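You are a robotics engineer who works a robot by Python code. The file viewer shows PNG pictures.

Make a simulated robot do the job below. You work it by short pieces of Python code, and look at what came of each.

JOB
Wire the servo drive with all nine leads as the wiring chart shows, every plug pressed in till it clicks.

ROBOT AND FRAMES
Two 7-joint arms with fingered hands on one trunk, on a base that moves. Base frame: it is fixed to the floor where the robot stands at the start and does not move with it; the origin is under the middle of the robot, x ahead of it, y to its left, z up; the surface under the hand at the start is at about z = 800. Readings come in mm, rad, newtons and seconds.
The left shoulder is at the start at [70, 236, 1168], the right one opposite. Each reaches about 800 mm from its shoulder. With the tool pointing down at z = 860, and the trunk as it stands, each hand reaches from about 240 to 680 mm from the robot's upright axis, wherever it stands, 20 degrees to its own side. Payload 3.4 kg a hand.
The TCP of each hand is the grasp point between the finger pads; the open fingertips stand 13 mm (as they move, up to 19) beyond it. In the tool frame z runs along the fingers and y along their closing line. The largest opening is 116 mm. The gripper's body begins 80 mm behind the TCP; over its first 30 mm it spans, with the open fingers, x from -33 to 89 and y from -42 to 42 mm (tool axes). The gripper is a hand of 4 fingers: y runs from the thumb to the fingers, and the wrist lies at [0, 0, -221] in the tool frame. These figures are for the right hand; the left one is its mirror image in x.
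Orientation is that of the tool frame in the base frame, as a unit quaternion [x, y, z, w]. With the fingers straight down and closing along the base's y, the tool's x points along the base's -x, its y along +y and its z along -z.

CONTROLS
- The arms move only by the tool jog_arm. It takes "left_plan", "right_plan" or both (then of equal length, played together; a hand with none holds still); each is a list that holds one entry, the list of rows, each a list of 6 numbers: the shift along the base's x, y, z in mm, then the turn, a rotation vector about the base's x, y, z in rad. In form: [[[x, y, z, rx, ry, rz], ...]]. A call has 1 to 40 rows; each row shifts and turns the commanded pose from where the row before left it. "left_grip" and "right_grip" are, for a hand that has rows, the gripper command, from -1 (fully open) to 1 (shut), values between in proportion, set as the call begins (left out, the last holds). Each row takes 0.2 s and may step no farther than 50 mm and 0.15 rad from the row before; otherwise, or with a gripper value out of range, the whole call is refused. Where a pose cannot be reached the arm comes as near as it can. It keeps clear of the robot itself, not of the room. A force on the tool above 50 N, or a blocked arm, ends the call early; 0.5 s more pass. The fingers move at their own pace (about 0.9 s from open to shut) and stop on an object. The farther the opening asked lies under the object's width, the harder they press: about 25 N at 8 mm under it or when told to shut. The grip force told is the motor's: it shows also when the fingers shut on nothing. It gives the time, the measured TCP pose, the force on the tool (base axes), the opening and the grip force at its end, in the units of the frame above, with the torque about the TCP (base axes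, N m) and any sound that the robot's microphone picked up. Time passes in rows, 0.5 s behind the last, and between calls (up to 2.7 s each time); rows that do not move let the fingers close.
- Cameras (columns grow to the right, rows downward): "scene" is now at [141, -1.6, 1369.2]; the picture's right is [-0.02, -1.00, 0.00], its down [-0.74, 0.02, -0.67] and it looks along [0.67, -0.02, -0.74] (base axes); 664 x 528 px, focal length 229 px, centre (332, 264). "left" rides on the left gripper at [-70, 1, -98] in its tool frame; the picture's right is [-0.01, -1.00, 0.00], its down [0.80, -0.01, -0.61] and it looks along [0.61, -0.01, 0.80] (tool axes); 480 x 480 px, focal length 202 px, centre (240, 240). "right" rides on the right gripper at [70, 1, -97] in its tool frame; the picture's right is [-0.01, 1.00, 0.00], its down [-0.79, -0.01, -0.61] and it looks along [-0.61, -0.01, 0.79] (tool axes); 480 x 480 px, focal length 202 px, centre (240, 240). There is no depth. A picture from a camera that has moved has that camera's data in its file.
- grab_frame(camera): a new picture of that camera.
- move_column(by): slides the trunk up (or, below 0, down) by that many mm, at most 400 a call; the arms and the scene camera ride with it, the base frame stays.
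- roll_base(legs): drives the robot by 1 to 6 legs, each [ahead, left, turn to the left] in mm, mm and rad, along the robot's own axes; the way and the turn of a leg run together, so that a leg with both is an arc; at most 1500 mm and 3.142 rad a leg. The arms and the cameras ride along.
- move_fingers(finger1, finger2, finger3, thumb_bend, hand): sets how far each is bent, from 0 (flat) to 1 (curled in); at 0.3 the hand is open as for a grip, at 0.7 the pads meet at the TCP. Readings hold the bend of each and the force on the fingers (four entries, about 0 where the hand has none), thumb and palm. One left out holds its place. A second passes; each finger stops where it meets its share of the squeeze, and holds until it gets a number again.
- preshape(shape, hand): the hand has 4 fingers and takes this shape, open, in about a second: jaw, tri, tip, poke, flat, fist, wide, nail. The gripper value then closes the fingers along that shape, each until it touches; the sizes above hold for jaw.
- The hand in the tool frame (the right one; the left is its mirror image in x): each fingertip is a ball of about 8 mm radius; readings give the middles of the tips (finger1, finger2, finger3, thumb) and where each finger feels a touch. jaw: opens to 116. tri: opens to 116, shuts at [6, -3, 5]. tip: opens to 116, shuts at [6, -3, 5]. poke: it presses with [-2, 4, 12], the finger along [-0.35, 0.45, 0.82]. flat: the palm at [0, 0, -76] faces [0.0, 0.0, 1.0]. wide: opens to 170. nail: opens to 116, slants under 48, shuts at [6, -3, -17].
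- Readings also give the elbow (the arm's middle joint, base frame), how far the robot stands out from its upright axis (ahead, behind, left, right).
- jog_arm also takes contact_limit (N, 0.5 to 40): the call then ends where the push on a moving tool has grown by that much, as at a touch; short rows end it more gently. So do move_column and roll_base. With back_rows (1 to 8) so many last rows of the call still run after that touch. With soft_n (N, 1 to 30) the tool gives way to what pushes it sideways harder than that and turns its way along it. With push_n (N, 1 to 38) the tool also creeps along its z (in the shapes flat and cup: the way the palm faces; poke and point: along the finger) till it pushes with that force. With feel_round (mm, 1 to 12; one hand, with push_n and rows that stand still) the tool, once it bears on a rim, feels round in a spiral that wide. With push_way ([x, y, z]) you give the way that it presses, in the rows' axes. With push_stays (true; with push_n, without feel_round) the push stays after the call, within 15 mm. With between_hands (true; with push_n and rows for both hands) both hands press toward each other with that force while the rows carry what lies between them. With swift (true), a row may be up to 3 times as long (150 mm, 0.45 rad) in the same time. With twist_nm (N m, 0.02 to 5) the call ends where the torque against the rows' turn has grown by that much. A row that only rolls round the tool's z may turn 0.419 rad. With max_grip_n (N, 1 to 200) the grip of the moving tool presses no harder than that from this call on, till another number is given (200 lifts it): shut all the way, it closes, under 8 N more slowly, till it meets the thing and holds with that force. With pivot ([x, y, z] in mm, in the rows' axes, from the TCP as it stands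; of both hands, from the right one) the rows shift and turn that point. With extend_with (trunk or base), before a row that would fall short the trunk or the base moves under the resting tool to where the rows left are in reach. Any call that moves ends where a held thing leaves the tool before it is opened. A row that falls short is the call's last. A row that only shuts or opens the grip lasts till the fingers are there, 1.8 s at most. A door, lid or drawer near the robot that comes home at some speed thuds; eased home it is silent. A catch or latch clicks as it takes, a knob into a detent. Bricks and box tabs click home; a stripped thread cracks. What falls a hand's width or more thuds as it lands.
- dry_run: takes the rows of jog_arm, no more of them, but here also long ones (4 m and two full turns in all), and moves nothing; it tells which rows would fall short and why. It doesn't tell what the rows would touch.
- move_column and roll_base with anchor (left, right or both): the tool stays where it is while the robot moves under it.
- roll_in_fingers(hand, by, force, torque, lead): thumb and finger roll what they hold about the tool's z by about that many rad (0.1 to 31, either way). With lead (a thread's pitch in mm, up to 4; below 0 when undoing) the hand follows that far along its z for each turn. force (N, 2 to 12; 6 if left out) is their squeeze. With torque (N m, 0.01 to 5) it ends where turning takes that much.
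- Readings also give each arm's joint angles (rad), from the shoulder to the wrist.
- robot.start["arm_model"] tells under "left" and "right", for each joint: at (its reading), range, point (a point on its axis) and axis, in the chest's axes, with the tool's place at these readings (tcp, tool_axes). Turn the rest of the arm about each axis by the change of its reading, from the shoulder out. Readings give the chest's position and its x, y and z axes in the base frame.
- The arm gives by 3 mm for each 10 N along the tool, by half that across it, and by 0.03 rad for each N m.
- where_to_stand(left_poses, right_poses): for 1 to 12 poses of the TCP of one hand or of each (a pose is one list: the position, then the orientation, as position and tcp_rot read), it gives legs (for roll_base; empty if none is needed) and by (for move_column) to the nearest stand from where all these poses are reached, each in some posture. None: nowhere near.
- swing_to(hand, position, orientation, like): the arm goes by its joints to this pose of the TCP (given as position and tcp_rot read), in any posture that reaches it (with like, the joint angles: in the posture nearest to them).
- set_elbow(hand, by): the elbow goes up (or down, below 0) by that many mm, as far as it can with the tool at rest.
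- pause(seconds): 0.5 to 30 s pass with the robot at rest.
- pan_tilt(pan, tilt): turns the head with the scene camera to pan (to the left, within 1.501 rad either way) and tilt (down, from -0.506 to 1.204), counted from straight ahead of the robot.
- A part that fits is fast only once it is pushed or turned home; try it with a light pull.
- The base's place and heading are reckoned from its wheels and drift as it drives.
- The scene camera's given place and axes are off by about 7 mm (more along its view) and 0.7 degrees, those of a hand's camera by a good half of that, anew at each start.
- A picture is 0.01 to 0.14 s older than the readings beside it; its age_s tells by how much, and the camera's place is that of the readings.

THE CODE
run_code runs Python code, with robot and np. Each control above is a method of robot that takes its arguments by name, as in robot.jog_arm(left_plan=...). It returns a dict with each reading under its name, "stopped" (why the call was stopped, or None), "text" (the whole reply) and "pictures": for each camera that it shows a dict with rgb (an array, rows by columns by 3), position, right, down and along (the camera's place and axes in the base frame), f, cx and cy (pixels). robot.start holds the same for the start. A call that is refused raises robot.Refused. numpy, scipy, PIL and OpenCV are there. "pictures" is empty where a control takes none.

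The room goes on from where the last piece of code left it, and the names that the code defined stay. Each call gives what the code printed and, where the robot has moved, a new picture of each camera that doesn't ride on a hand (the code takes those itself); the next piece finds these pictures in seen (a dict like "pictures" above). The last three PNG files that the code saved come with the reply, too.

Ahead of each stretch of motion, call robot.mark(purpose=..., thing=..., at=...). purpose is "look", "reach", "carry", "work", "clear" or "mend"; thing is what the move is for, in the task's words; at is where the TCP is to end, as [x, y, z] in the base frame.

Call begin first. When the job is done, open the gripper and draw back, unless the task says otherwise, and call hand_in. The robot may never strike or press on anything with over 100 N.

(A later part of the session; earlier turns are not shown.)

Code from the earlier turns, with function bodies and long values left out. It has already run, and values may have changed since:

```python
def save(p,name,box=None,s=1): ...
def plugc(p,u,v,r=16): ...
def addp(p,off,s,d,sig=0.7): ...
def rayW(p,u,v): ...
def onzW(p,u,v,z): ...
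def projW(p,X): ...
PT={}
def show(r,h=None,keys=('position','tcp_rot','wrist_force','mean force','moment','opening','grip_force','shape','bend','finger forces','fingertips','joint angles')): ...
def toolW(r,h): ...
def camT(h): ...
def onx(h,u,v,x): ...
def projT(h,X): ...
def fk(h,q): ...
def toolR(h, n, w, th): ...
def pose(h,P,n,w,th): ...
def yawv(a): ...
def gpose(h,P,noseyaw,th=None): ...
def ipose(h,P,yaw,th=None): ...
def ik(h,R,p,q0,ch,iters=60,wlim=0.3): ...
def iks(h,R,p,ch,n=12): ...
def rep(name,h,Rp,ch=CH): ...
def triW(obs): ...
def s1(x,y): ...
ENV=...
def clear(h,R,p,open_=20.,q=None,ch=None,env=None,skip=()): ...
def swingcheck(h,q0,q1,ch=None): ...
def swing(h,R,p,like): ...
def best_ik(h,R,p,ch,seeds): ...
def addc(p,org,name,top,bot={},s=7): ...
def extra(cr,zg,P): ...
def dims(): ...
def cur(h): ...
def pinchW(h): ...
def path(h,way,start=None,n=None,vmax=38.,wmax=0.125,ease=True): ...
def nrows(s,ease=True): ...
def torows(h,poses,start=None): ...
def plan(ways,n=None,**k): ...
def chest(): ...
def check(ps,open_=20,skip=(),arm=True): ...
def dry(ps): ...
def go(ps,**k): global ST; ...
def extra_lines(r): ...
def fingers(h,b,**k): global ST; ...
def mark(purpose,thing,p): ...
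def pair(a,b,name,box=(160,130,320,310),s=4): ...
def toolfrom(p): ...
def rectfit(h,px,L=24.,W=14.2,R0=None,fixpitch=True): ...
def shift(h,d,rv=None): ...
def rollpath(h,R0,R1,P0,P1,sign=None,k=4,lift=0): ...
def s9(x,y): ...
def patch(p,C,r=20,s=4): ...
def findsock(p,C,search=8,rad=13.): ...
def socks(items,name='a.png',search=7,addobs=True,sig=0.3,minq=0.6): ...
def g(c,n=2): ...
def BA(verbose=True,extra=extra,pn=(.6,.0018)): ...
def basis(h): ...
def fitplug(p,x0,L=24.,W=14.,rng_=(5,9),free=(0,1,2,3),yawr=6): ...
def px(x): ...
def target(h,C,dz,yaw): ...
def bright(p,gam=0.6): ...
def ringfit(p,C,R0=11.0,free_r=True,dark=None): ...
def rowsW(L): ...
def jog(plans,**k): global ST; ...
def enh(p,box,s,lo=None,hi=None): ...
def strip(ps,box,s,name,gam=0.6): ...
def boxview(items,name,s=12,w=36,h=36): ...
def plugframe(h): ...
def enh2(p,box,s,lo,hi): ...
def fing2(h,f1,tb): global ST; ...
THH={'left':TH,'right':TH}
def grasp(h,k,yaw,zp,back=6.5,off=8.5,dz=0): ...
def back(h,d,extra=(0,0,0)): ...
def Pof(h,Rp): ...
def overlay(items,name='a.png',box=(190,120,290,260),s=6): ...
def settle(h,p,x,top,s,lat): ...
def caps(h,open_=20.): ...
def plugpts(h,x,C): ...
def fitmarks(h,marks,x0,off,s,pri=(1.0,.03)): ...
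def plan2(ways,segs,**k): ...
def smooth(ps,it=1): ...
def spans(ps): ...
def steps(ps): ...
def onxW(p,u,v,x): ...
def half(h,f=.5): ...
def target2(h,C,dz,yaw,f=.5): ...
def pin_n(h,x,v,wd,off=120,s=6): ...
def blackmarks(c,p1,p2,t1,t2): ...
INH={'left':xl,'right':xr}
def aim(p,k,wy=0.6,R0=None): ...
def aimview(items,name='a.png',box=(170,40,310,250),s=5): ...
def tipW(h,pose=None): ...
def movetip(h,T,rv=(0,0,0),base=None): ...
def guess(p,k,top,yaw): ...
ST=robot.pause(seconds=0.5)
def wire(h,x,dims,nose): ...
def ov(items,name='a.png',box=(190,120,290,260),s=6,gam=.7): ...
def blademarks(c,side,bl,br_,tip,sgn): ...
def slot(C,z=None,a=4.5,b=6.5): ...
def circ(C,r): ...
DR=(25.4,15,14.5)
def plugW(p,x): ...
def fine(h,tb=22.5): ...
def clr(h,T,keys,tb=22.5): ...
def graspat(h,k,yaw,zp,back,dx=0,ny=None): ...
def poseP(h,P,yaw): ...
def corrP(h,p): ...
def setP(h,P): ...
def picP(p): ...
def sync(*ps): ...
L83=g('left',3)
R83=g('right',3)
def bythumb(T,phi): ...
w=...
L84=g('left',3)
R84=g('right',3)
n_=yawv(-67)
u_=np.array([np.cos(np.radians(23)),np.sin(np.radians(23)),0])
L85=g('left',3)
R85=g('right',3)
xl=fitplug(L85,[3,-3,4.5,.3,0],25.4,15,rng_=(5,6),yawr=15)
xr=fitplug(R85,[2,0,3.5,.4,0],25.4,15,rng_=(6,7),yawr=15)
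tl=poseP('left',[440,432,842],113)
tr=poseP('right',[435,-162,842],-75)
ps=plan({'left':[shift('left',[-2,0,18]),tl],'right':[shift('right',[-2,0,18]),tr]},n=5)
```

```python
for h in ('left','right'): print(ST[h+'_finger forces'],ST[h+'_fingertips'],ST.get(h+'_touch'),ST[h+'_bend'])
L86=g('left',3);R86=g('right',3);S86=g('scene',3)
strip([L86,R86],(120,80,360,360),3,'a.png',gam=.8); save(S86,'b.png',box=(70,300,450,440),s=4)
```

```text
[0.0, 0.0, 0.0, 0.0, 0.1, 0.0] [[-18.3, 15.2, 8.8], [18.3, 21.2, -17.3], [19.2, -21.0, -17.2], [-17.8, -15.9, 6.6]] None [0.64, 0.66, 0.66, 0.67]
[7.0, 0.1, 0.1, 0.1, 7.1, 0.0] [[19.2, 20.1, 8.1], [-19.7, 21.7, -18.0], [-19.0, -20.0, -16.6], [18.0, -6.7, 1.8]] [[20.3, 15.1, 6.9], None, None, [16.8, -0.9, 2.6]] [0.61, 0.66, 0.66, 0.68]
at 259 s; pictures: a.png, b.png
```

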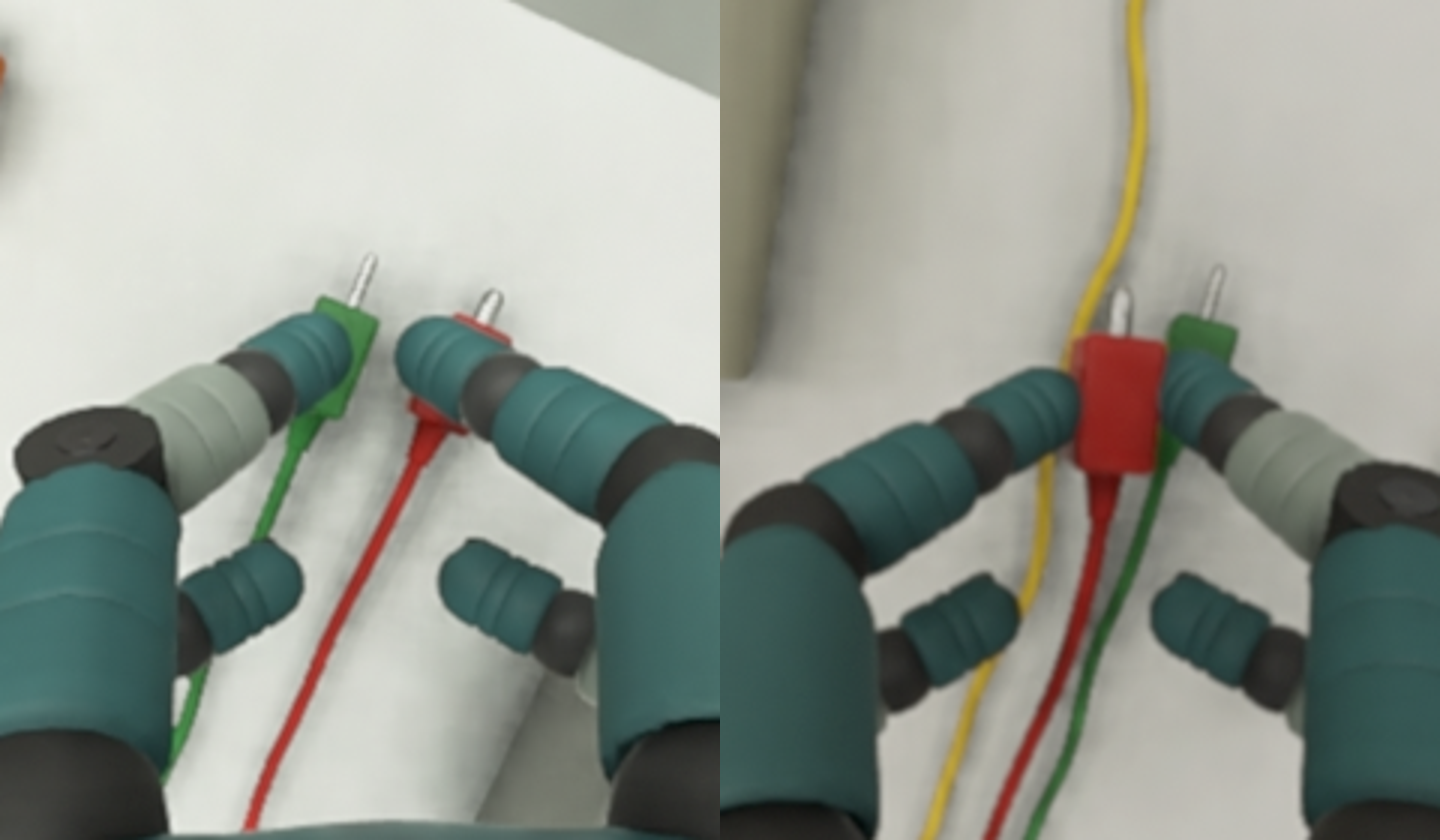

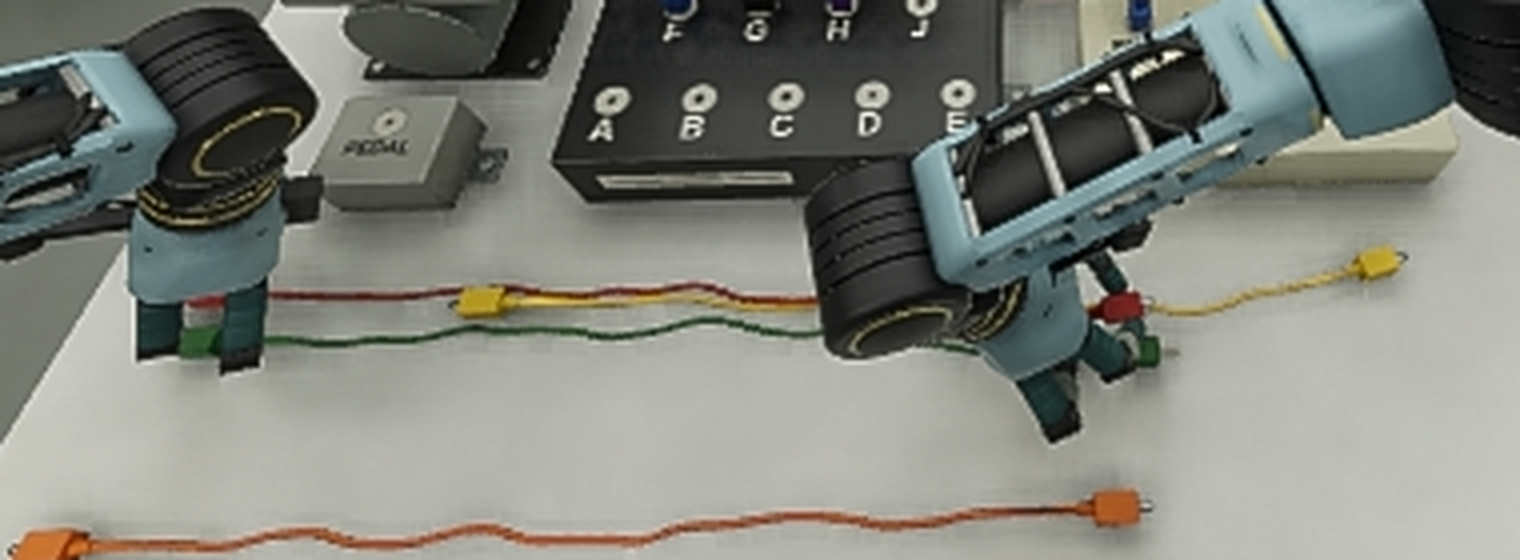

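```python
def tz(p,u,v,z,box=(120,80),s=3): return onzW(p,box[0]+u/s,box[1]+v/s,z)
nose=tz(L86,495,290,808); neck=tz(L86,420,465,808); face=tz(L86,483,325,808); cord=[tz(L86,u,v,803) for u,v in ((380,540),(340,610),(290,720),(252,820))]
print(nose,face,neck,cord)
gn=tz(L86,372,254,808); gk=tz(L86,297,452,808); print('green',gn,gk)
d=(nose-neck)/np.linalg.norm(nose-neck); C=nose-d*(10+12.7); print(C,np.degrees(np.arctan2(d[1],d[0])))
PT['redL']=C
ENV['greenL']=([gk[0]-7.5,gk[1]+9,800],[gk[0]+7.5,gk[1]+35,815.5])
for th_ in (30,26,22):
    THH['left']=np.radians(th_)
    for yw in (78,74,70,66):
        print(th_,yw,clr('left',graspat('left','redL',yw,812,6),['ped','greenL','table'],20))
THH['left']=np.radians(30)
```

```text
[458.3 461.3 808. ] [459.1 452.8 808. ] [458.7 416.  808. ] [array([457.7, 393.8, 803. ]), array([455.4, 372.4, 803. ]), array([454.8, 338.8, 803. ]), array([456.2, 307.6, 803. ])]
green [428.2 457.4 808. ] [429.5 407.2 808. ]
[458.5 438.6 808. ] 90.44106704665319
30 78 [(-5.2, 'ped', 'sprox'), (-7.6, 'greenL', 'tip'), (3.7, 'table', 'stip')]
30 74 [(-0.2, 'ped', 'sprox'), (-7.3, 'greenL', 'tip'), (3.7, 'table', 'stip')]
30 70 [(5.0, 'ped', 'sprox'), (-7.1, 'greenL', 'tip'), (3.7, 'table', 'stip')]
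30 66 [(10.0, 'ped', 'prox'), (-7.1, 'greenL', 'tip'), (3.7, 'table', 'stip')]
26 78 [(-5.6, 'ped', 'sprox'), (-7.6, 'greenL', 'tip'), (3.8, 'table', 'tip')]
26 74 [(-0.8, 'ped', 'sprox'), (-7.3, 'greenL', 'tip'), (3.8, 'table', 'tip')]
26 70 [(4.3, 'ped', 'sprox'), (-7.0, 'greenL', 'tip'), (3.8, 'table', 'tip')]
26 66 [(9.6, 'ped', 'sprox'), (-7.0, 'greenL', 'tip'), (3.8, 'table', 'tip')]
22 78 [(-6.1, 'ped', 'sprox'), (-7.5, 'greenL', 'tip'), (3.8, 'table', 'tip')]
22 74 [(-1.4, 'ped', 'sprox'), (-7.2, 'greenL', 'tip'), (3.8, 'table', 'tip')]
22 70 [(3.6, 'ped', 'sprox'), (-6.9, 'greenL', 'tip'), (3.8, 'table', 'tip')]
22 66 [(8.7, 'ped', 'sprox'), (-6.9, 'greenL', 'tip'), (3.8, 'table', 'tip')]
at 259 s; pictures: none, as the robot has not moved
```

```python
sync(L86,R86)
THH['left']=np.radians(26)
tl=poseP('left',[456,388,848],70); tr=poseP('right',[432,-213,846],-80)
mark('mend','red lead: left plug slipped out',tl[1])
fingers('left',0.6)
ps=plan({'left':[poseP('left',[442,415,850],95),tl],'right':[tr]},n=8)
print([min(clr('left',t,['ped'])) for t in ps['left']],[min(clr('right',t,['mach','drive','fins'])) for t in ps['right']]); check(ps); go(ps)
print(ST['right_finger forces'],ST['right_fingertips'])
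L87=g('left',3);R87=g('right',3)
strip([L87,R87],(120,80,360,360),3,'a.png',gam=.8)
```

```text
left bend [0.6, 0.66, 0.66, 0.61] forces [0.1, 0.1, 0.1, 0.0, 0.0, 0.1] tips [-19.2, 21.8, 3.2] [-18.1, -22.2, 5.3] open 29.2 grip 0.0
[(8.4, 'ped', 'spare'), (11.1, 'ped', 'spare'), (16.1, 'ped', 'spare'), (18.9, 'ped', 'spare'), (20.5, 'ped', 'spare'), (21.6, 'ped', 'sprox'), (22.2, 'ped', 'sprox'), (22.4, 'ped', 'sprox')] [(29.9, 'drive', 'sprox'), (31.7, 'drive', 'sprox'), (35.4, 'drive', 'sprox'), (37.9, 'mach', 'sprox'), (33.3, 'mach', 'sprox'), (30.1, 'mach', 'sprox'), (28.9, 'mach', 'sprox'), (28.7, 'mach', 'sprox')]
left 8 rows; clearance (7.6, 'ped', 'spare', 0) margin 0.37 err 0.0 [0.87, 1.59, -1.64, 2.14, 0.63, -1.15, -2.54]
right 8 rows; clearance (27.9, 'mach', 'spare', 7) margin 0.33 err 0.0 [1.35, 0.14, -2.11, 1.88, 1.23, -1.64, -1.44]
left pinch [456.  387.2 849.4] err [ 0.  -0.8  1.3] [0.2 0.1 0.2] F [-0.3  0.  -0.3] q [1.38, 1.62, -2.13, 2.16, 0.63, -1.17, -2.56]
right pinch [ 431.2 -214.4  844.8] err [-0.7 -1.4 -1.3] [-0.3 -0.4  0. ] F [-0.3  0.1 -0.4] q [1.3, 0.18, -2.06, 1.89, 1.18, -1.7, -1.44]
[7.3, 0.0, 0.0, 0.0, 7.2, 0.1] [[19.2, 20.1, 8.1], [-19.7, 21.7, -18.0], [-19.0, -20.0, -16.6], [18.0, -6.7, 1.8]]
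at 263 s; pictures: scene, a.png
```

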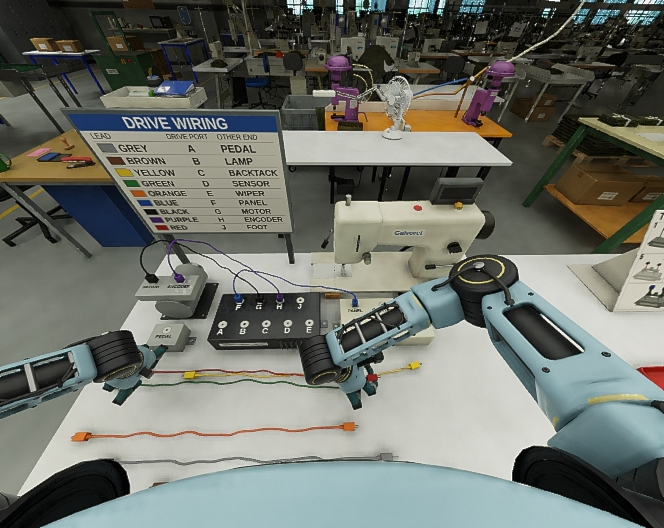

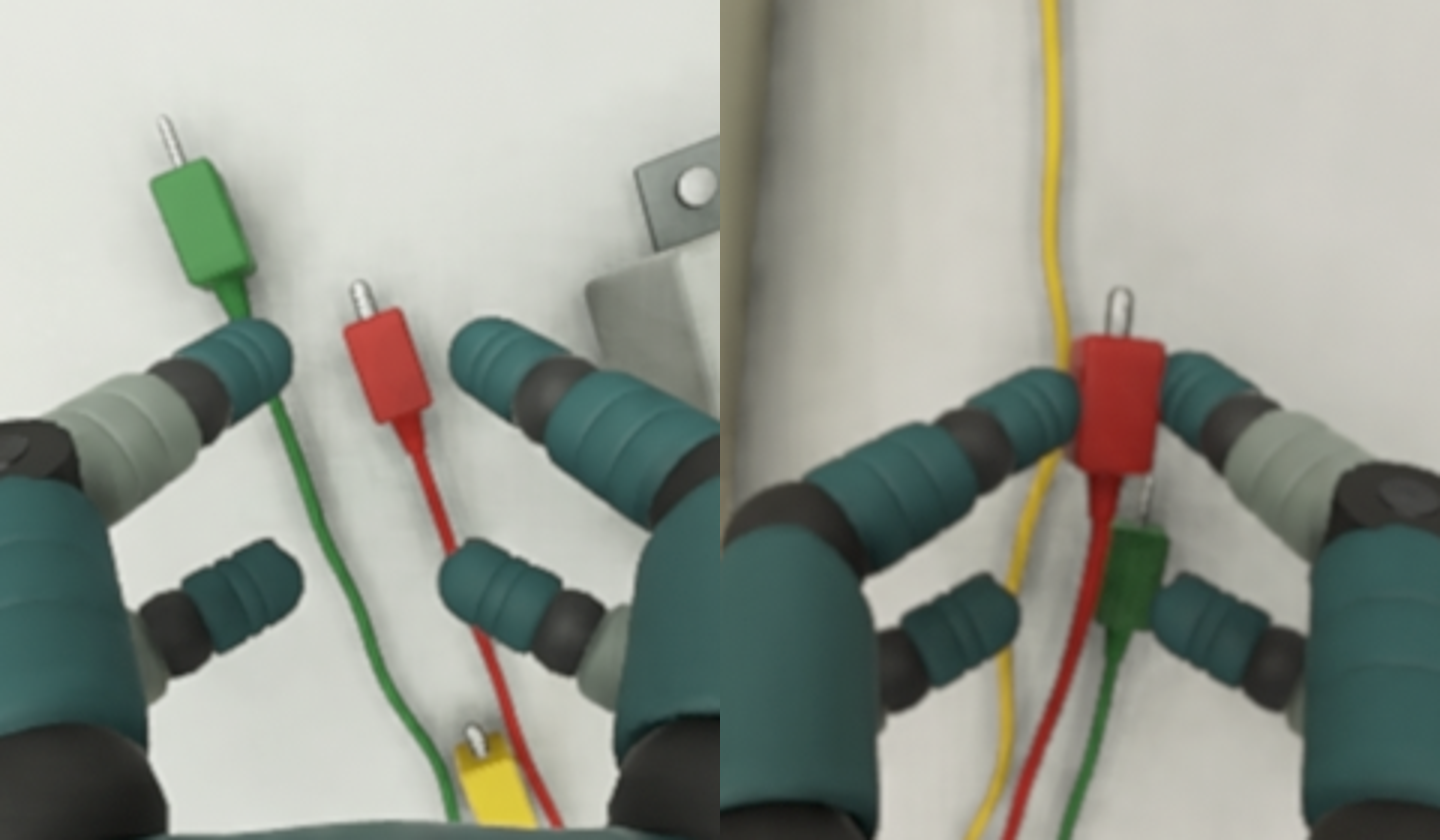

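```python
PT['redL']=np.append(tz(L87,387,366,815.5)[:2],808); print(PT['redL'], 'yellow nose',tz(L87,476,735,808))
DR=(25.4,15,15)
xl=fitplug(L87,guess(L87,'redL',815.5,90),25.4,15,rng_=(4,4)); print(px(xl),plugW(L87,xl),picP(L87),pinchW('left'))
PT['redL'][:2]=plugW(L87,xl)[0][:2]
for yw in (74,72,70,68):
    print(yw,clr('left',graspat('left','redL',yw,812,5.5),['ped','table'],22.5))
```

```text
[459.4 385.1 808. ] yellow nose [449.1 278.7 808. ]
[s -1.9 lat 4.2 top -33.9 yaw -19.6 pitch 0.0] (array([459.6, 384.8, 815. ]), np.float64(89.72373658126659)) [456.2 387.8 848.9] [456.  387.2 849.4]
74 [(-1.8, 'ped', 'sprox'), (3.8, 'table', 'tip')]
72 [(0.8, 'ped', 'sprox'), (3.8, 'table', 'tip')]
70 [(3.5, 'ped', 'sprox'), (3.8, 'table', 'tip')]
68 [(4.8, 'ped', 'prox'), (3.8, 'table', 'tip')]
at 263 s; pictures: none, as the robot has not moved
```

```python
sync(L87)
t=poseP('left',[458.9,379.6,811.8],69)
mark('reach','red lead: left plug',t[1])
ps=plan({'left':[(t[0],t[1]+[0,0,20]),t]},n=5); print([min(clr('left',x,['ped'])) for x in ps['left']]); go(ps)
L88=g('left',3)
xl=fitplug(L88,guess(L88,'redL',815.5,90),25.4,15,rng_=(4,4)); print(px(xl),plugW(L88,xl),picP(L88))
ov([(L88,xl,DR,10)],box=(160,120,320,320),s=4)
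```

```text
[(19.2, 'ped', 'sprox'), (12.0, 'ped', 'sprox'), (6.9, 'ped', 'sprox'), (5.5, 'ped', 'sprox'), (4.9, 'ped', 'prox')]
left pinch [457.5 380.5 811.5] err [-1.5  0.9 -0.2] [-0.2  0.1 -0.1] F [-0.3 -0.2  0.7] q [1.3, 1.49, -2.17, 2.07, 0.58, -1.09, -2.46]
[s 4.6 lat -1.8 top 4.4 yaw -21.5 pitch 0.0] (array([460. , 384.8, 815.8]), np.float64(90.28589495294578)) [460.  379.8 811.4]
at 264 s; pictures: scene, a.png
```

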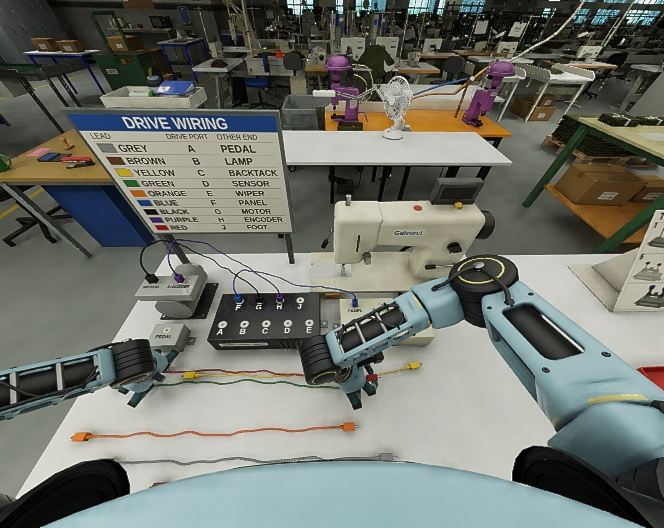

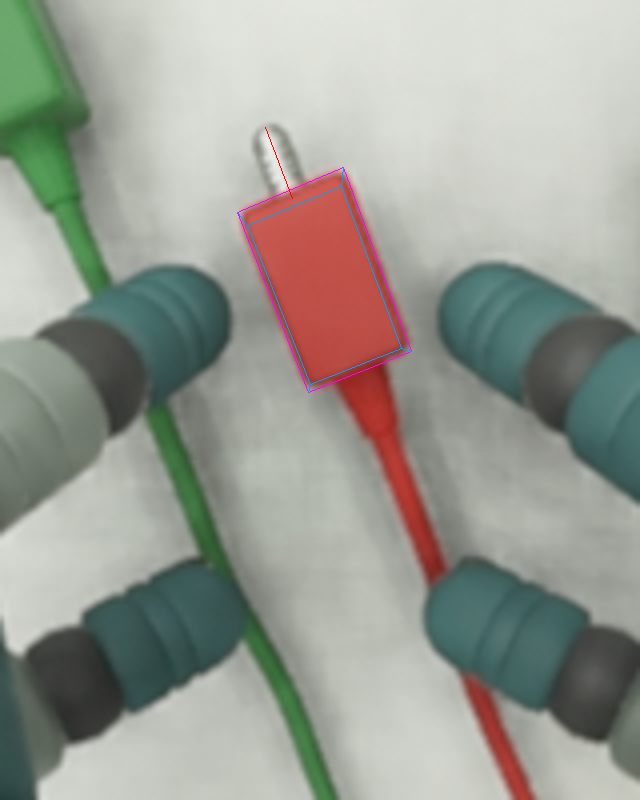

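```python
jog({'left':[[-.3,1.6,.9]]})
fing2('left',0.685,0.675)
L89=g('left',3)
xl=fitplug(L89,[3.5,-2,3.5,-.15,0],25.4,15,rng_=(4,5),yawr=15); print(px(xl),plugW(L89,xl),picP(L89),ST.get('left_touch'))
ov([(L89,xl,DR,10)],box=(160,120,320,320),s=4)
```

```text
left pinch [458.8 381.6 811.7] F [-0.2  0.2  0.3] mean [0. 0. 0.] M [-0.0, 0.02, -0.02] fing 0.1 0.1
left bend [0.64, 0.66, 0.66, 0.66] forces [5.8, 0.0, 0.1, 0.1, 5.9, 0.1] tips [-19.3, 16.0, 7.4] [-18.4, -12.8, 3.7] F [-0.1  0.   0.7]
[s 2.3 lat -2.6 top 4.1 yaw -11.7 pitch 0.0] (array([457.9, 384.6, 815.7]), np.float64(80.61578463615555)) [459.5 381.5 811.6] [[-19.7, 9.7, 5.9], None, None, [-16.7, -6.9, 4.3]]
at 266 s; pictures: scene, a.png
```

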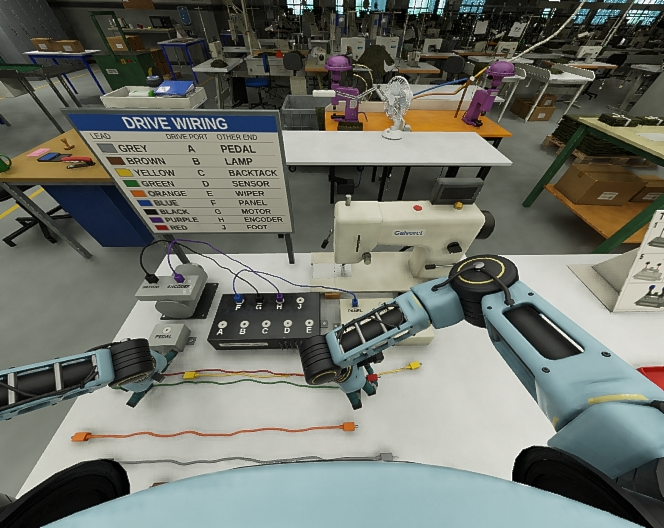

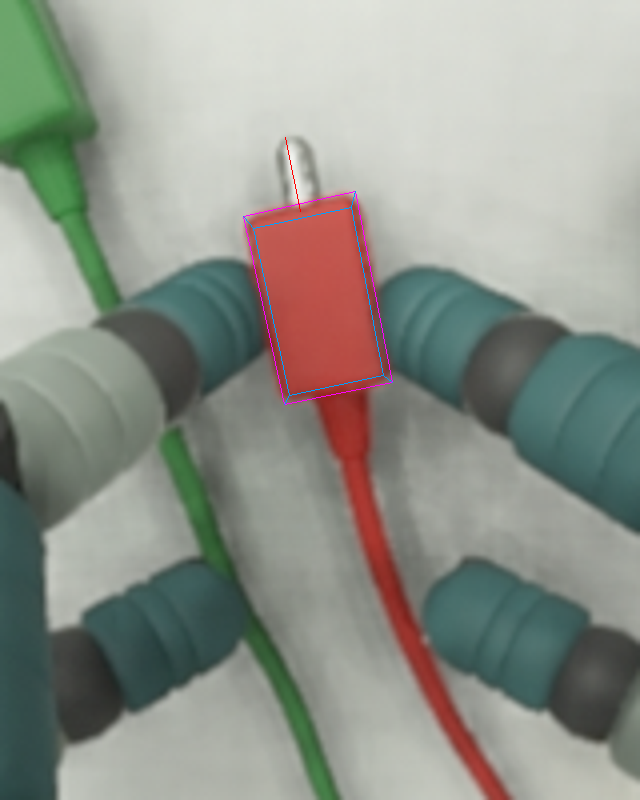

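```python
R89=g('right',3)
xr=fitplug(R89,[-1,7,2,.04,0],25.4,15,rng_=(4,4),yawr=6); print(px(xr))
INH['left']=np.append(xl,np.radians(7)); INH['right']=np.append(xr,np.radians(-12)); INH['right'][2]=2; DIM={'left':DR,'right':DR}
ov([(L89,INH['left'],DR,10),(R89,INH['right'],DR,10)],box=(200,140,290,250),s=6)
sync(L89,R89)
TL=target('left',PT['J'],30,10); TR=target('right',PT['FOOT'],30,40)
for h,T in (('left',TL),('right',TR)):
    print(h,Pof(h,T),'pointing',np.degrees(np.arctan2(T[0][1,2],T[0][0,2])),'elev',np.degrees(np.arcsin(-T[0][2,2])))
    for dz in (0,-25): print('  ',[clear(h,T[0],T[1]+[0,0,dz],20,env={k:ENV[k]}) for k in ('drive','mach','pH','bed','head')])
l0=shift('left',[-3,0,30]); l1=shift('left',[0,-15,85]); r0_=shift('right',[0,3,15]); r1=shift('right',[10,0,55])
wl=rollpath('left',l1[0],TL[0],Pof('left',l1),Pof('left',TL)+[-20,0,30],k=6,lift=60)
wr=rollpath('right',r1[0],TR[0],Pof('right',r1),Pof('right',TR)+[-15,0,30],k=6,lift=60)
ps=smooth(plan2({'left':[[l0,l1],wl,[TL]],'right':[[r0_,r1],wr,[TR]]},[4,20,2]))
steps(ps); check(ps,20,skip=[('greenL','tip'),('greenL','spare')]); spans(ps); r=dry(ps)
```

```text
[s -1.2 lat 6.9 top 1.3 yaw 6.7 pitch 0.0]
left [633.8 -19.3 914.8] pointing 8.664056707250992 elev 25.417561947768093
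   [(28.9, 'drive', 'cam'), (88.1, 'mach', 'fing'), (26.2, 'pH', 'tip'), (81.5, 'bed', 'tip'), (110.5, 'head', 'spare')]
   [(5.4, 'drive', 'cam'), (74.0, 'mach', 'fing'), (21.1, 'pH', 'fing'), (66.7, 'bed', 'tip'), (110.5, 'head', 'spare')]
right [ 625.9 -364.1  901.3] pointing 48.118727013493626 elev 29.771074576704113
   [(261.4, 'drive', 'spare'), (31.7, 'mach', 'tip'), (372.6, 'pH', 'spare'), (72.4, 'bed', 'tip'), (61.9, 'head', 'spare')]
   [(254.9, 'drive', 'spare'), (6.7, 'mach', 'tip'), (370.7, 'pH', 'spare'), (58.5, 'bed', 'tip'), (61.9, 'head', 'spare')]
left 28 max step 25.1 turn 0.111
right 28 max step 16.8 turn 0.085
left 28 rows; clearance (4.8, 'ped', 'spare', 0) margin 0.02 err 27.7 [0.55, 0.47, -1.3, 1.94, -0.46, -1.5, -0.33]
right 28 rows; clearance (29.6, 'mach', 'spare', 0) margin 0.02 err 28.7 [-0.16, 1.02, -0.16, 1.81, 1.84, -0.62, -2.78]
span [597, 592, 580, 558, 534, 510, 487, 463, 439, 416, 392, 369, 348, 345]
left hand would fall short: row 13, 14 (row 13: joint 4 at its end (1 is at the shoulder); short by 11.0 mm and 0.052 rad; the last pose is in reach with the trunk moved by -100.0 mm; with extend_with the robot looks for a place from which the rows are in reach)
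left fingertips at the last pose, as now bent (base frame): [[874.0, -5.0, 911.0], [868.0, -18.0, 954.0], [872.0, 22.0, 962.0], [874.0, 22.0, 918.0]]
right fingertips at the last pose, as now bent (base frame): [[796.0, -310.0, 898.0], [789.0, -307.0, 944.0], [817.0, -337.0, 948.0], [810.0, -332.0, 905.0]]
at 266 s; pictures: scene, a.png
```

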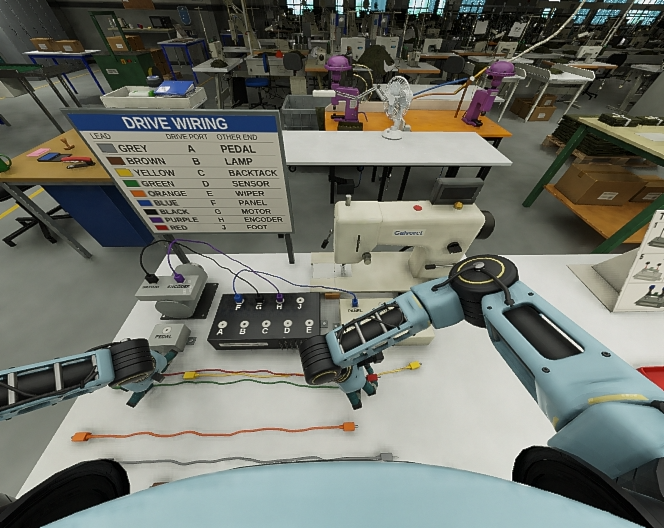

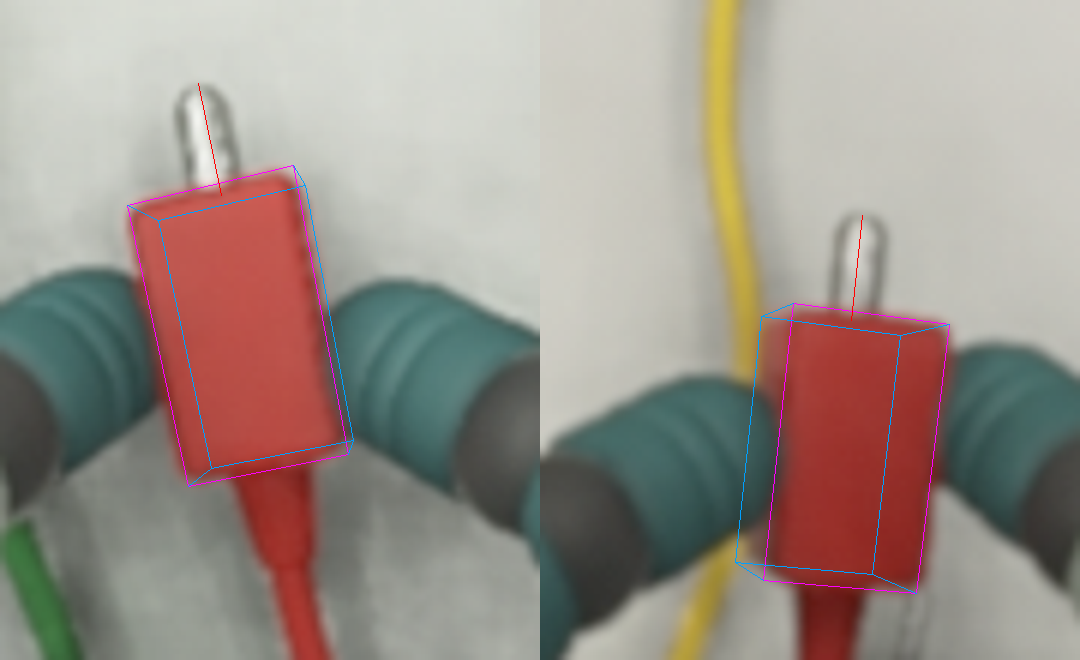

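```python
INH['right'][3]=np.radians(3)
TL=target('left',PT['J'],30,8); TR=target('right',PT['FOOT'],30,36)
def bulge(h,w,d):
    n=len(w); return [(R,p+np.array(d)*np.sin(np.pi*(i+1)/n)) for i,(R,p) in enumerate(w)]
l0=shift('left',[-3,0,30]); l1=shift('left',[5,-15,85]); r0_=shift('right',[0,3,15]); r1=shift('right',[10,0,55])
wl=bulge('left',rollpath('left',l1[0],TL[0],Pof('left',l1),Pof('left',TL)+[-25,-5,22],k=6,lift=20),[25,0,0])
wr=bulge('right',rollpath('right',r1[0],TR[0],Pof('right',r1),Pof('right',TR)+[-15,0,25],k=6,lift=35),[20,0,0])
ps=smooth(plan2({'left':[[l0,l1],wl,[TL]],'right':[[r0_,r1],wr,[TR]]},[4,20,2]))
steps(ps); check(ps,20,skip=[('greenL','tip'),('greenL','spare')]); spans(ps); r=dry(ps)
print([clear('left',*t,20,env={k:ENV[k] for k in ('drive','pF','pG','pH')}) for t in ps['left']][8::2])
print([clear('right',*t,20,env={k:ENV[k] for k in ('mach','pPANEL','head')}) for t in ps['right']][4::3])
```

```text
left 28 max step 24.3 turn 0.110
right 28 max step 16.3 turn 0.087
left 28 rows; clearance (4.8, 'ped', 'spare', 0) margin 0.13 err 0.0 [0.53, 0.49, -1.28, 1.96, -0.46, -1.46, -0.35]
right 28 rows; clearance (29.6, 'mach', 'spare', 0) margin 0.02 err 7.6 [-0.14, 1.11, -0.25, 1.83, 1.9, -0.51, -2.69]
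span [597, 592, 580, 557, 533, 509, 485, 461, 437, 412, 388, 364, 344, 345]
right hand would fall short: row 25 (row 25: joint 7 at its end (1 is at the shoulder); short by 5.0 mm and 0.035 rad; another posture of the arm reaches the last pose; with extend_with the robot looks for a place from which the rows are in reach)
left fingertips at the last pose, as now bent (base frame): [[874.0, -5.0, 911.0], [867.0, -18.0, 953.0], [873.0, 23.0, 962.0], [874.0, 23.0, 918.0]]
right fingertips at the last pose, as now bent (base frame): [[797.0, -309.0, 899.0], [792.0, -308.0, 944.0], [818.0, -340.0, 946.0], [810.0, -333.0, 904.0]]
[(61.1, 'drive', 'spare'), (48.9, 'drive', 'tip'), (45.5, 'drive', 'tip'), (49.7, 'drive', 'tip'), (52.7, 'drive', 'tip'), (46.2, 'pG', 'tip'), (39.1, 'pH', 'tip'), (36.2, 'pH', 'tip'), (40.3, 'pH', 'tip'), (27.9, 'pH', 'tip')]
[(58.9, 'mach', 'spare'), (59.4, 'mach', 'tip'), (70.9, 'mach', 'tip'), (74.9, 'mach', 'tip'), (76.3, 'mach', 'tip'), (73.5, 'mach', 'tip'), (64.7, 'mach', 'tip'), (44.9, 'mach', 'tip')]
at 266 s; pictures: scene
```

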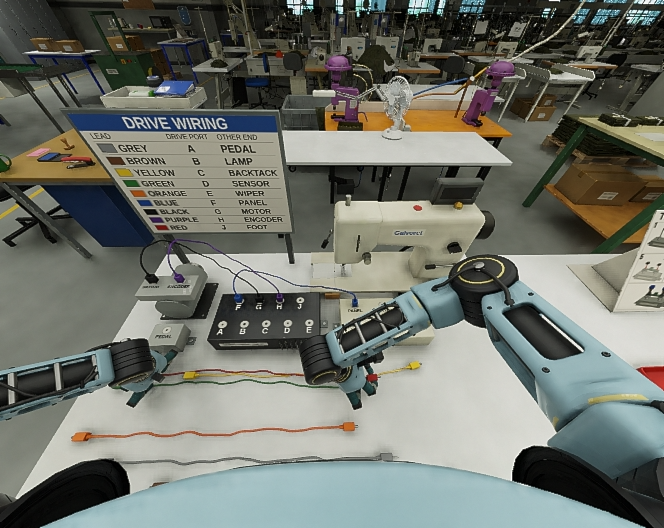

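```python
def mkR(yw,n=20):
    TR=target('right',PT['FOOT'],30,yw)
    wr=bulge('right',rollpath('right',r1[0],TR[0],Pof('right',r1),Pof('right',TR)+[-15,0,25],k=6,lift=35),[20,0,0])
    return TR,wr
for yw in (-25,-10,5,20,50,65):
    TR,wr=mkR(yw); p_=smooth(plan2({'right':[[r0_,r1],wr,[TR]]},[4,20,2])); p_['right']+=[(TR[0],TR[1]+[0,0,-12]),(TR[0],TR[1]+[0,0,-26])]
    print('yaw',yw,np.degrees(np.arctan2(TR[0][1,2],TR[0][0,2])).round(0),clear('right',*p_['right'][-1],20,env={'mach':ENV['mach']},skip=[('mach','tip')])); check(p_,20); print('  ',robot.dry_run(right_plan=[torows('right',p_['right'])])['text'].split('\n')[0])
```

```text
yaw -25 -15.0 (13.2, 'mach', 'cam')
right 30 rows; clearance (6.4, 'mach', 'tip', 29) margin 0.12 err 0.0 [0.74, 1.06, -1.54, 2.1, -0.27, -1.28, 0.2]
   every row is in reach
yaw -10 0.0 (14.2, 'mach', 'fing')
right 30 rows; clearance (6.4, 'mach', 'tip', 29) margin 0.11 err 0.0 [0.76, 1.22, -1.57, 2.11, -0.36, -0.93, 0.16]
   every row is in reach
yaw 5 15.0 (9.3, 'mach', 'cam')
right 30 rows; clearance (6.4, 'mach', 'tip', 29) margin 0.14 err 0.0 [0.74, 1.33, -1.54, 2.06, -0.49, -0.55, 0.16]
   every row is in reach
yaw 20 30.0 (14.2, 'mach', 'fing')
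right 30 rows; clearance (6.4, 'mach', 'tip', 29) margin 0.19 err 0.0 [0.49, 1.36, -1.22, 1.94, -0.72, -0.14, 0.24]
   every row is in reach
yaw 50 60.0 (14.2, 'mach', 'fing')
right 30 rows; clearance (6.4, 'mach', 'tip', 29) margin 0.02 err 10.9 [-0.01, 0.7, -0.02, 1.56, 1.69, -1.1, -2.95]
   every row is in reach
yaw 65 75.0 (14.2, 'mach', 'fing')
right 30 rows; clearance (6.4, 'mach', 'tip', 29) margin 0.02 err 33.3 [0.22, 0.6, -0.02, 1.3, 1.63, -1.46, -2.98]
   right hand would fall short: row 26, 27, 29, 30 (row 26: joint 7 at its end (1 is at the shoulder); short by 5.0 mm and 0.0 rad; another posture of the arm reaches the last pose; with extend_with the robot looks for a place from which the rows are in reach)
at 266 s; pictures: scene
```

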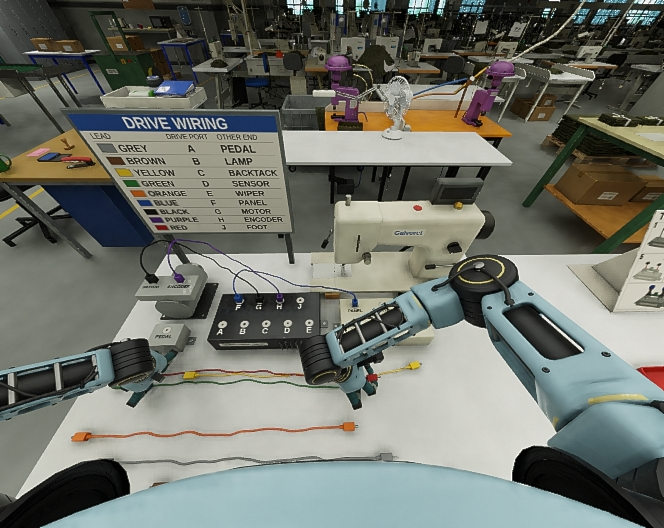

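```python
TR,wr=mkR(-10)
ps=smooth(plan2({'left':[[l0,l1],wl,[TL]],'right':[[r0_,r1],wr,[TR]]},[4,19,2]))
steps(ps); check(ps,20,skip=[('greenL','tip'),('greenL','spare')]); r=dry(ps)
if 'every row' in r['text']:
    mark('carry','red lead plugs to J and FOOT',TL[1]); go(ps)
    for h in ('left','right'): print(ST[h+'_finger forces'],ST[h+'_fingertips'][0],ST[h+'_fingertips'][3],ST.get(h+'_touch'))
    L90=g('left',3);R90=g('right',3);S90=g('scene',3)
    strip([L90,R90],(170,50,310,260),5,'a.png'); save(S90,'b.png',box=(180,200,480,380),s=4)
```

```text
left 27 max step 25.6 turn 0.116
right 27 max step 17.3 turn 0.113
left 27 rows; clearance (4.8, 'ped', 'spare', 0) margin 0.13 err 0.0 [0.54, 0.49, -1.29, 1.96, -0.46, -1.46, -0.35]
right 27 rows; clearance (29.6, 'mach', 'spare', 0) margin 0.11 err 0.0 [0.81, 1.27, -1.56, 2.19, -0.29, -0.94, 0.11]
every row is in reach
left fingertips at the last pose, as now bent (base frame): [[873.0, -5.0, 911.0], [867.0, -18.0, 954.0], [873.0, 23.0, 962.0], [874.0, 22.0, 918.0]]
right fingertips at the last pose, as now bent (base frame): [[807.0, -304.0, 899.0], [804.0, -300.0, 945.0], [799.0, -341.0, 946.0], [799.0, -330.0, 904.0]]
left pinch [633.5 -21.6 914.4] err [-0.3 -2.4 -0.4] [0.1 0.2 0.3] F [ 0.1  0.3 -0.3] q [1.03, 0.51, -1.77, 1.97, -0.17, -1.6, 0.02]
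right pinch [ 619.8 -362.7  901.3] err [ 0.1 -0.5  0.4] [-0.3 -0.2 -0. ] F [ 0.9 -0.1  0.1] q [1.11, 1.25, -1.89, 2.21, -0.3, -0.98, 0.2]
[5.5, 0.0, 0.0, 0.0, 5.5, 0.0] [-19.3, 17.2, 6.8] [-19.1, -9.7, 3.1] [[-19.6, 10.8, 6.1], None, None, [-19.4, -4.6, 3.7]]
[6.9, 0.0, 0.0, 0.0, 7.1, 0.1] [19.2, 20.1, 8.1] [18.2, -5.4, 2.6] [[19.4, 14.7, 6.1], None, None, [17.5, -0.8, 2.7]]
at 273 s; pictures: scene, a.png, b.png
```

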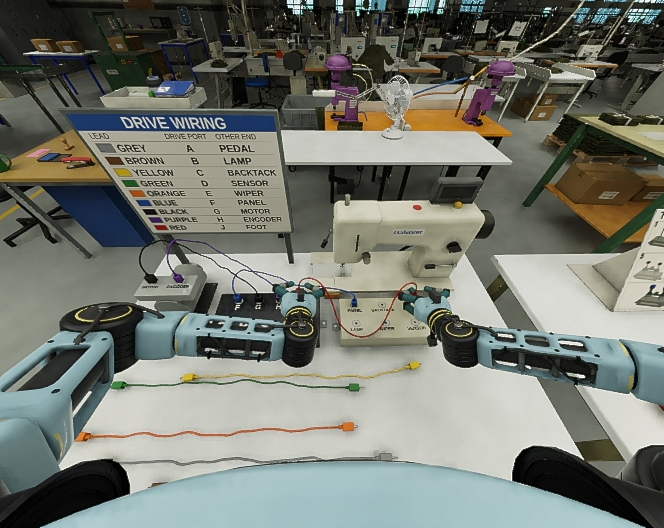

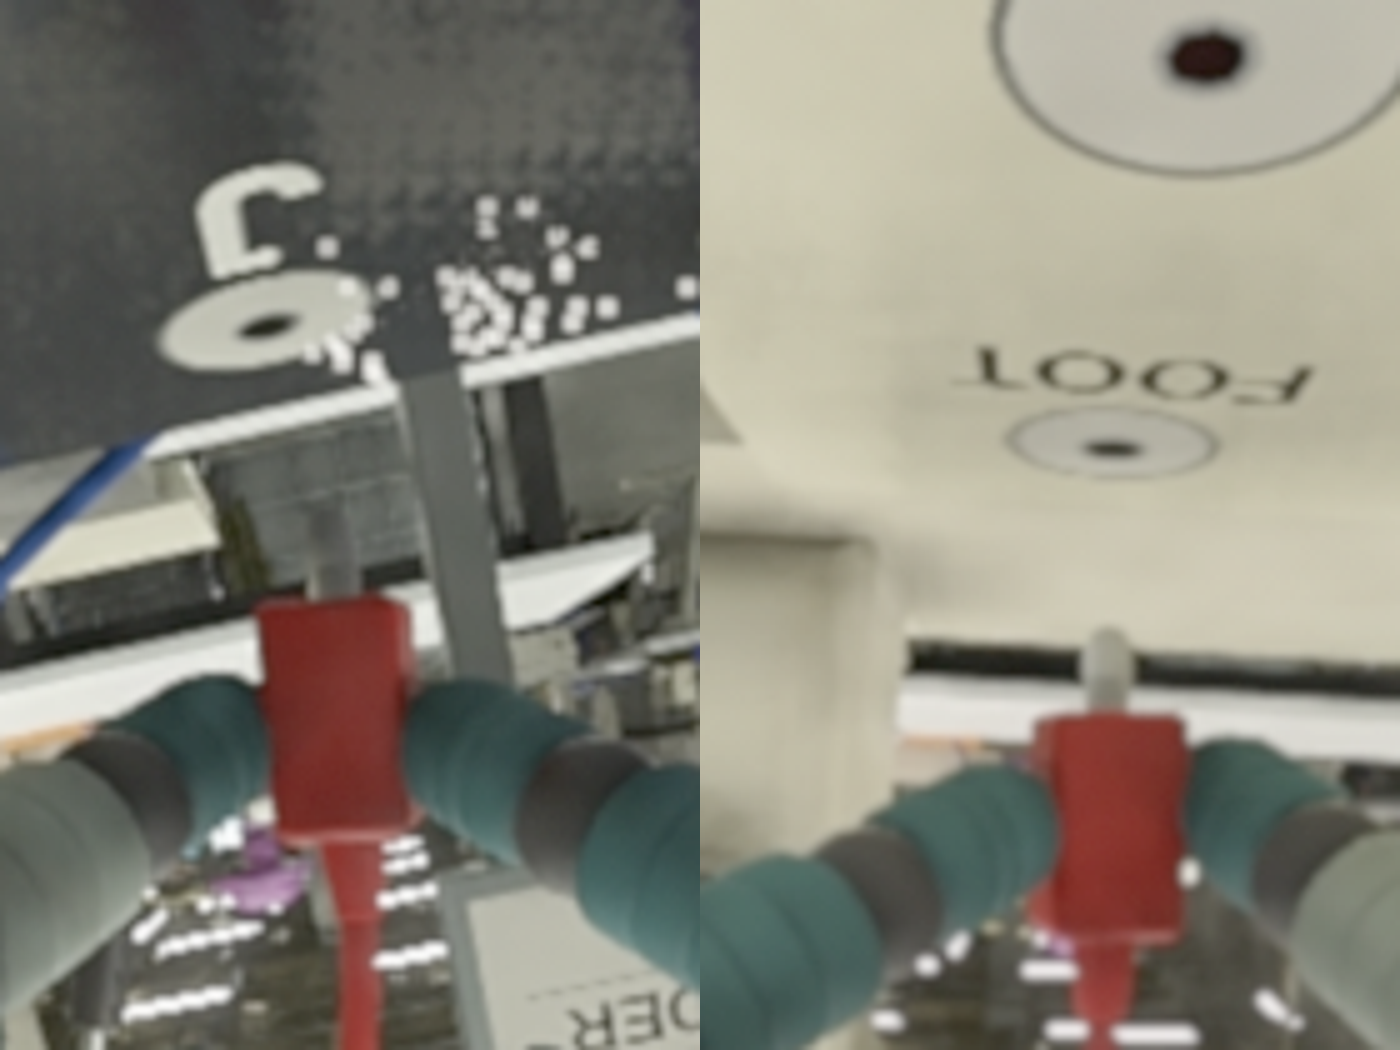

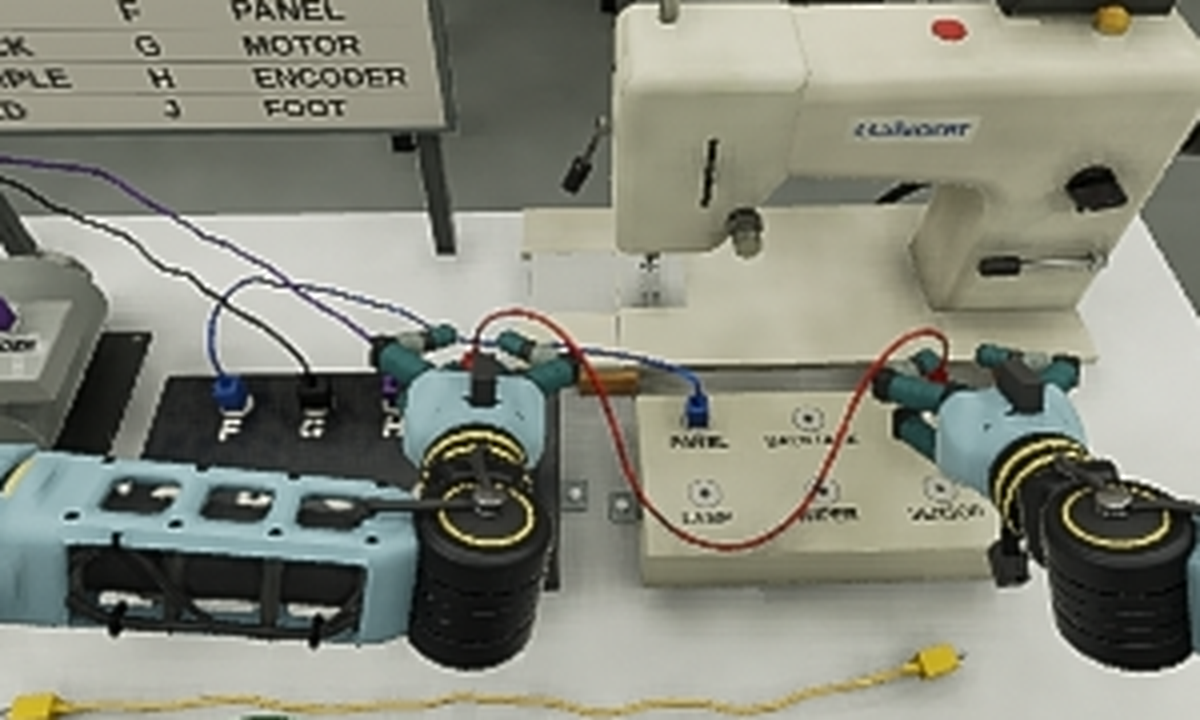

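```python
strip([L90,R90],(210,140,280,250),10,'a.png',gam=.55)
```

```text
at 273 s; pictures: a.png
```

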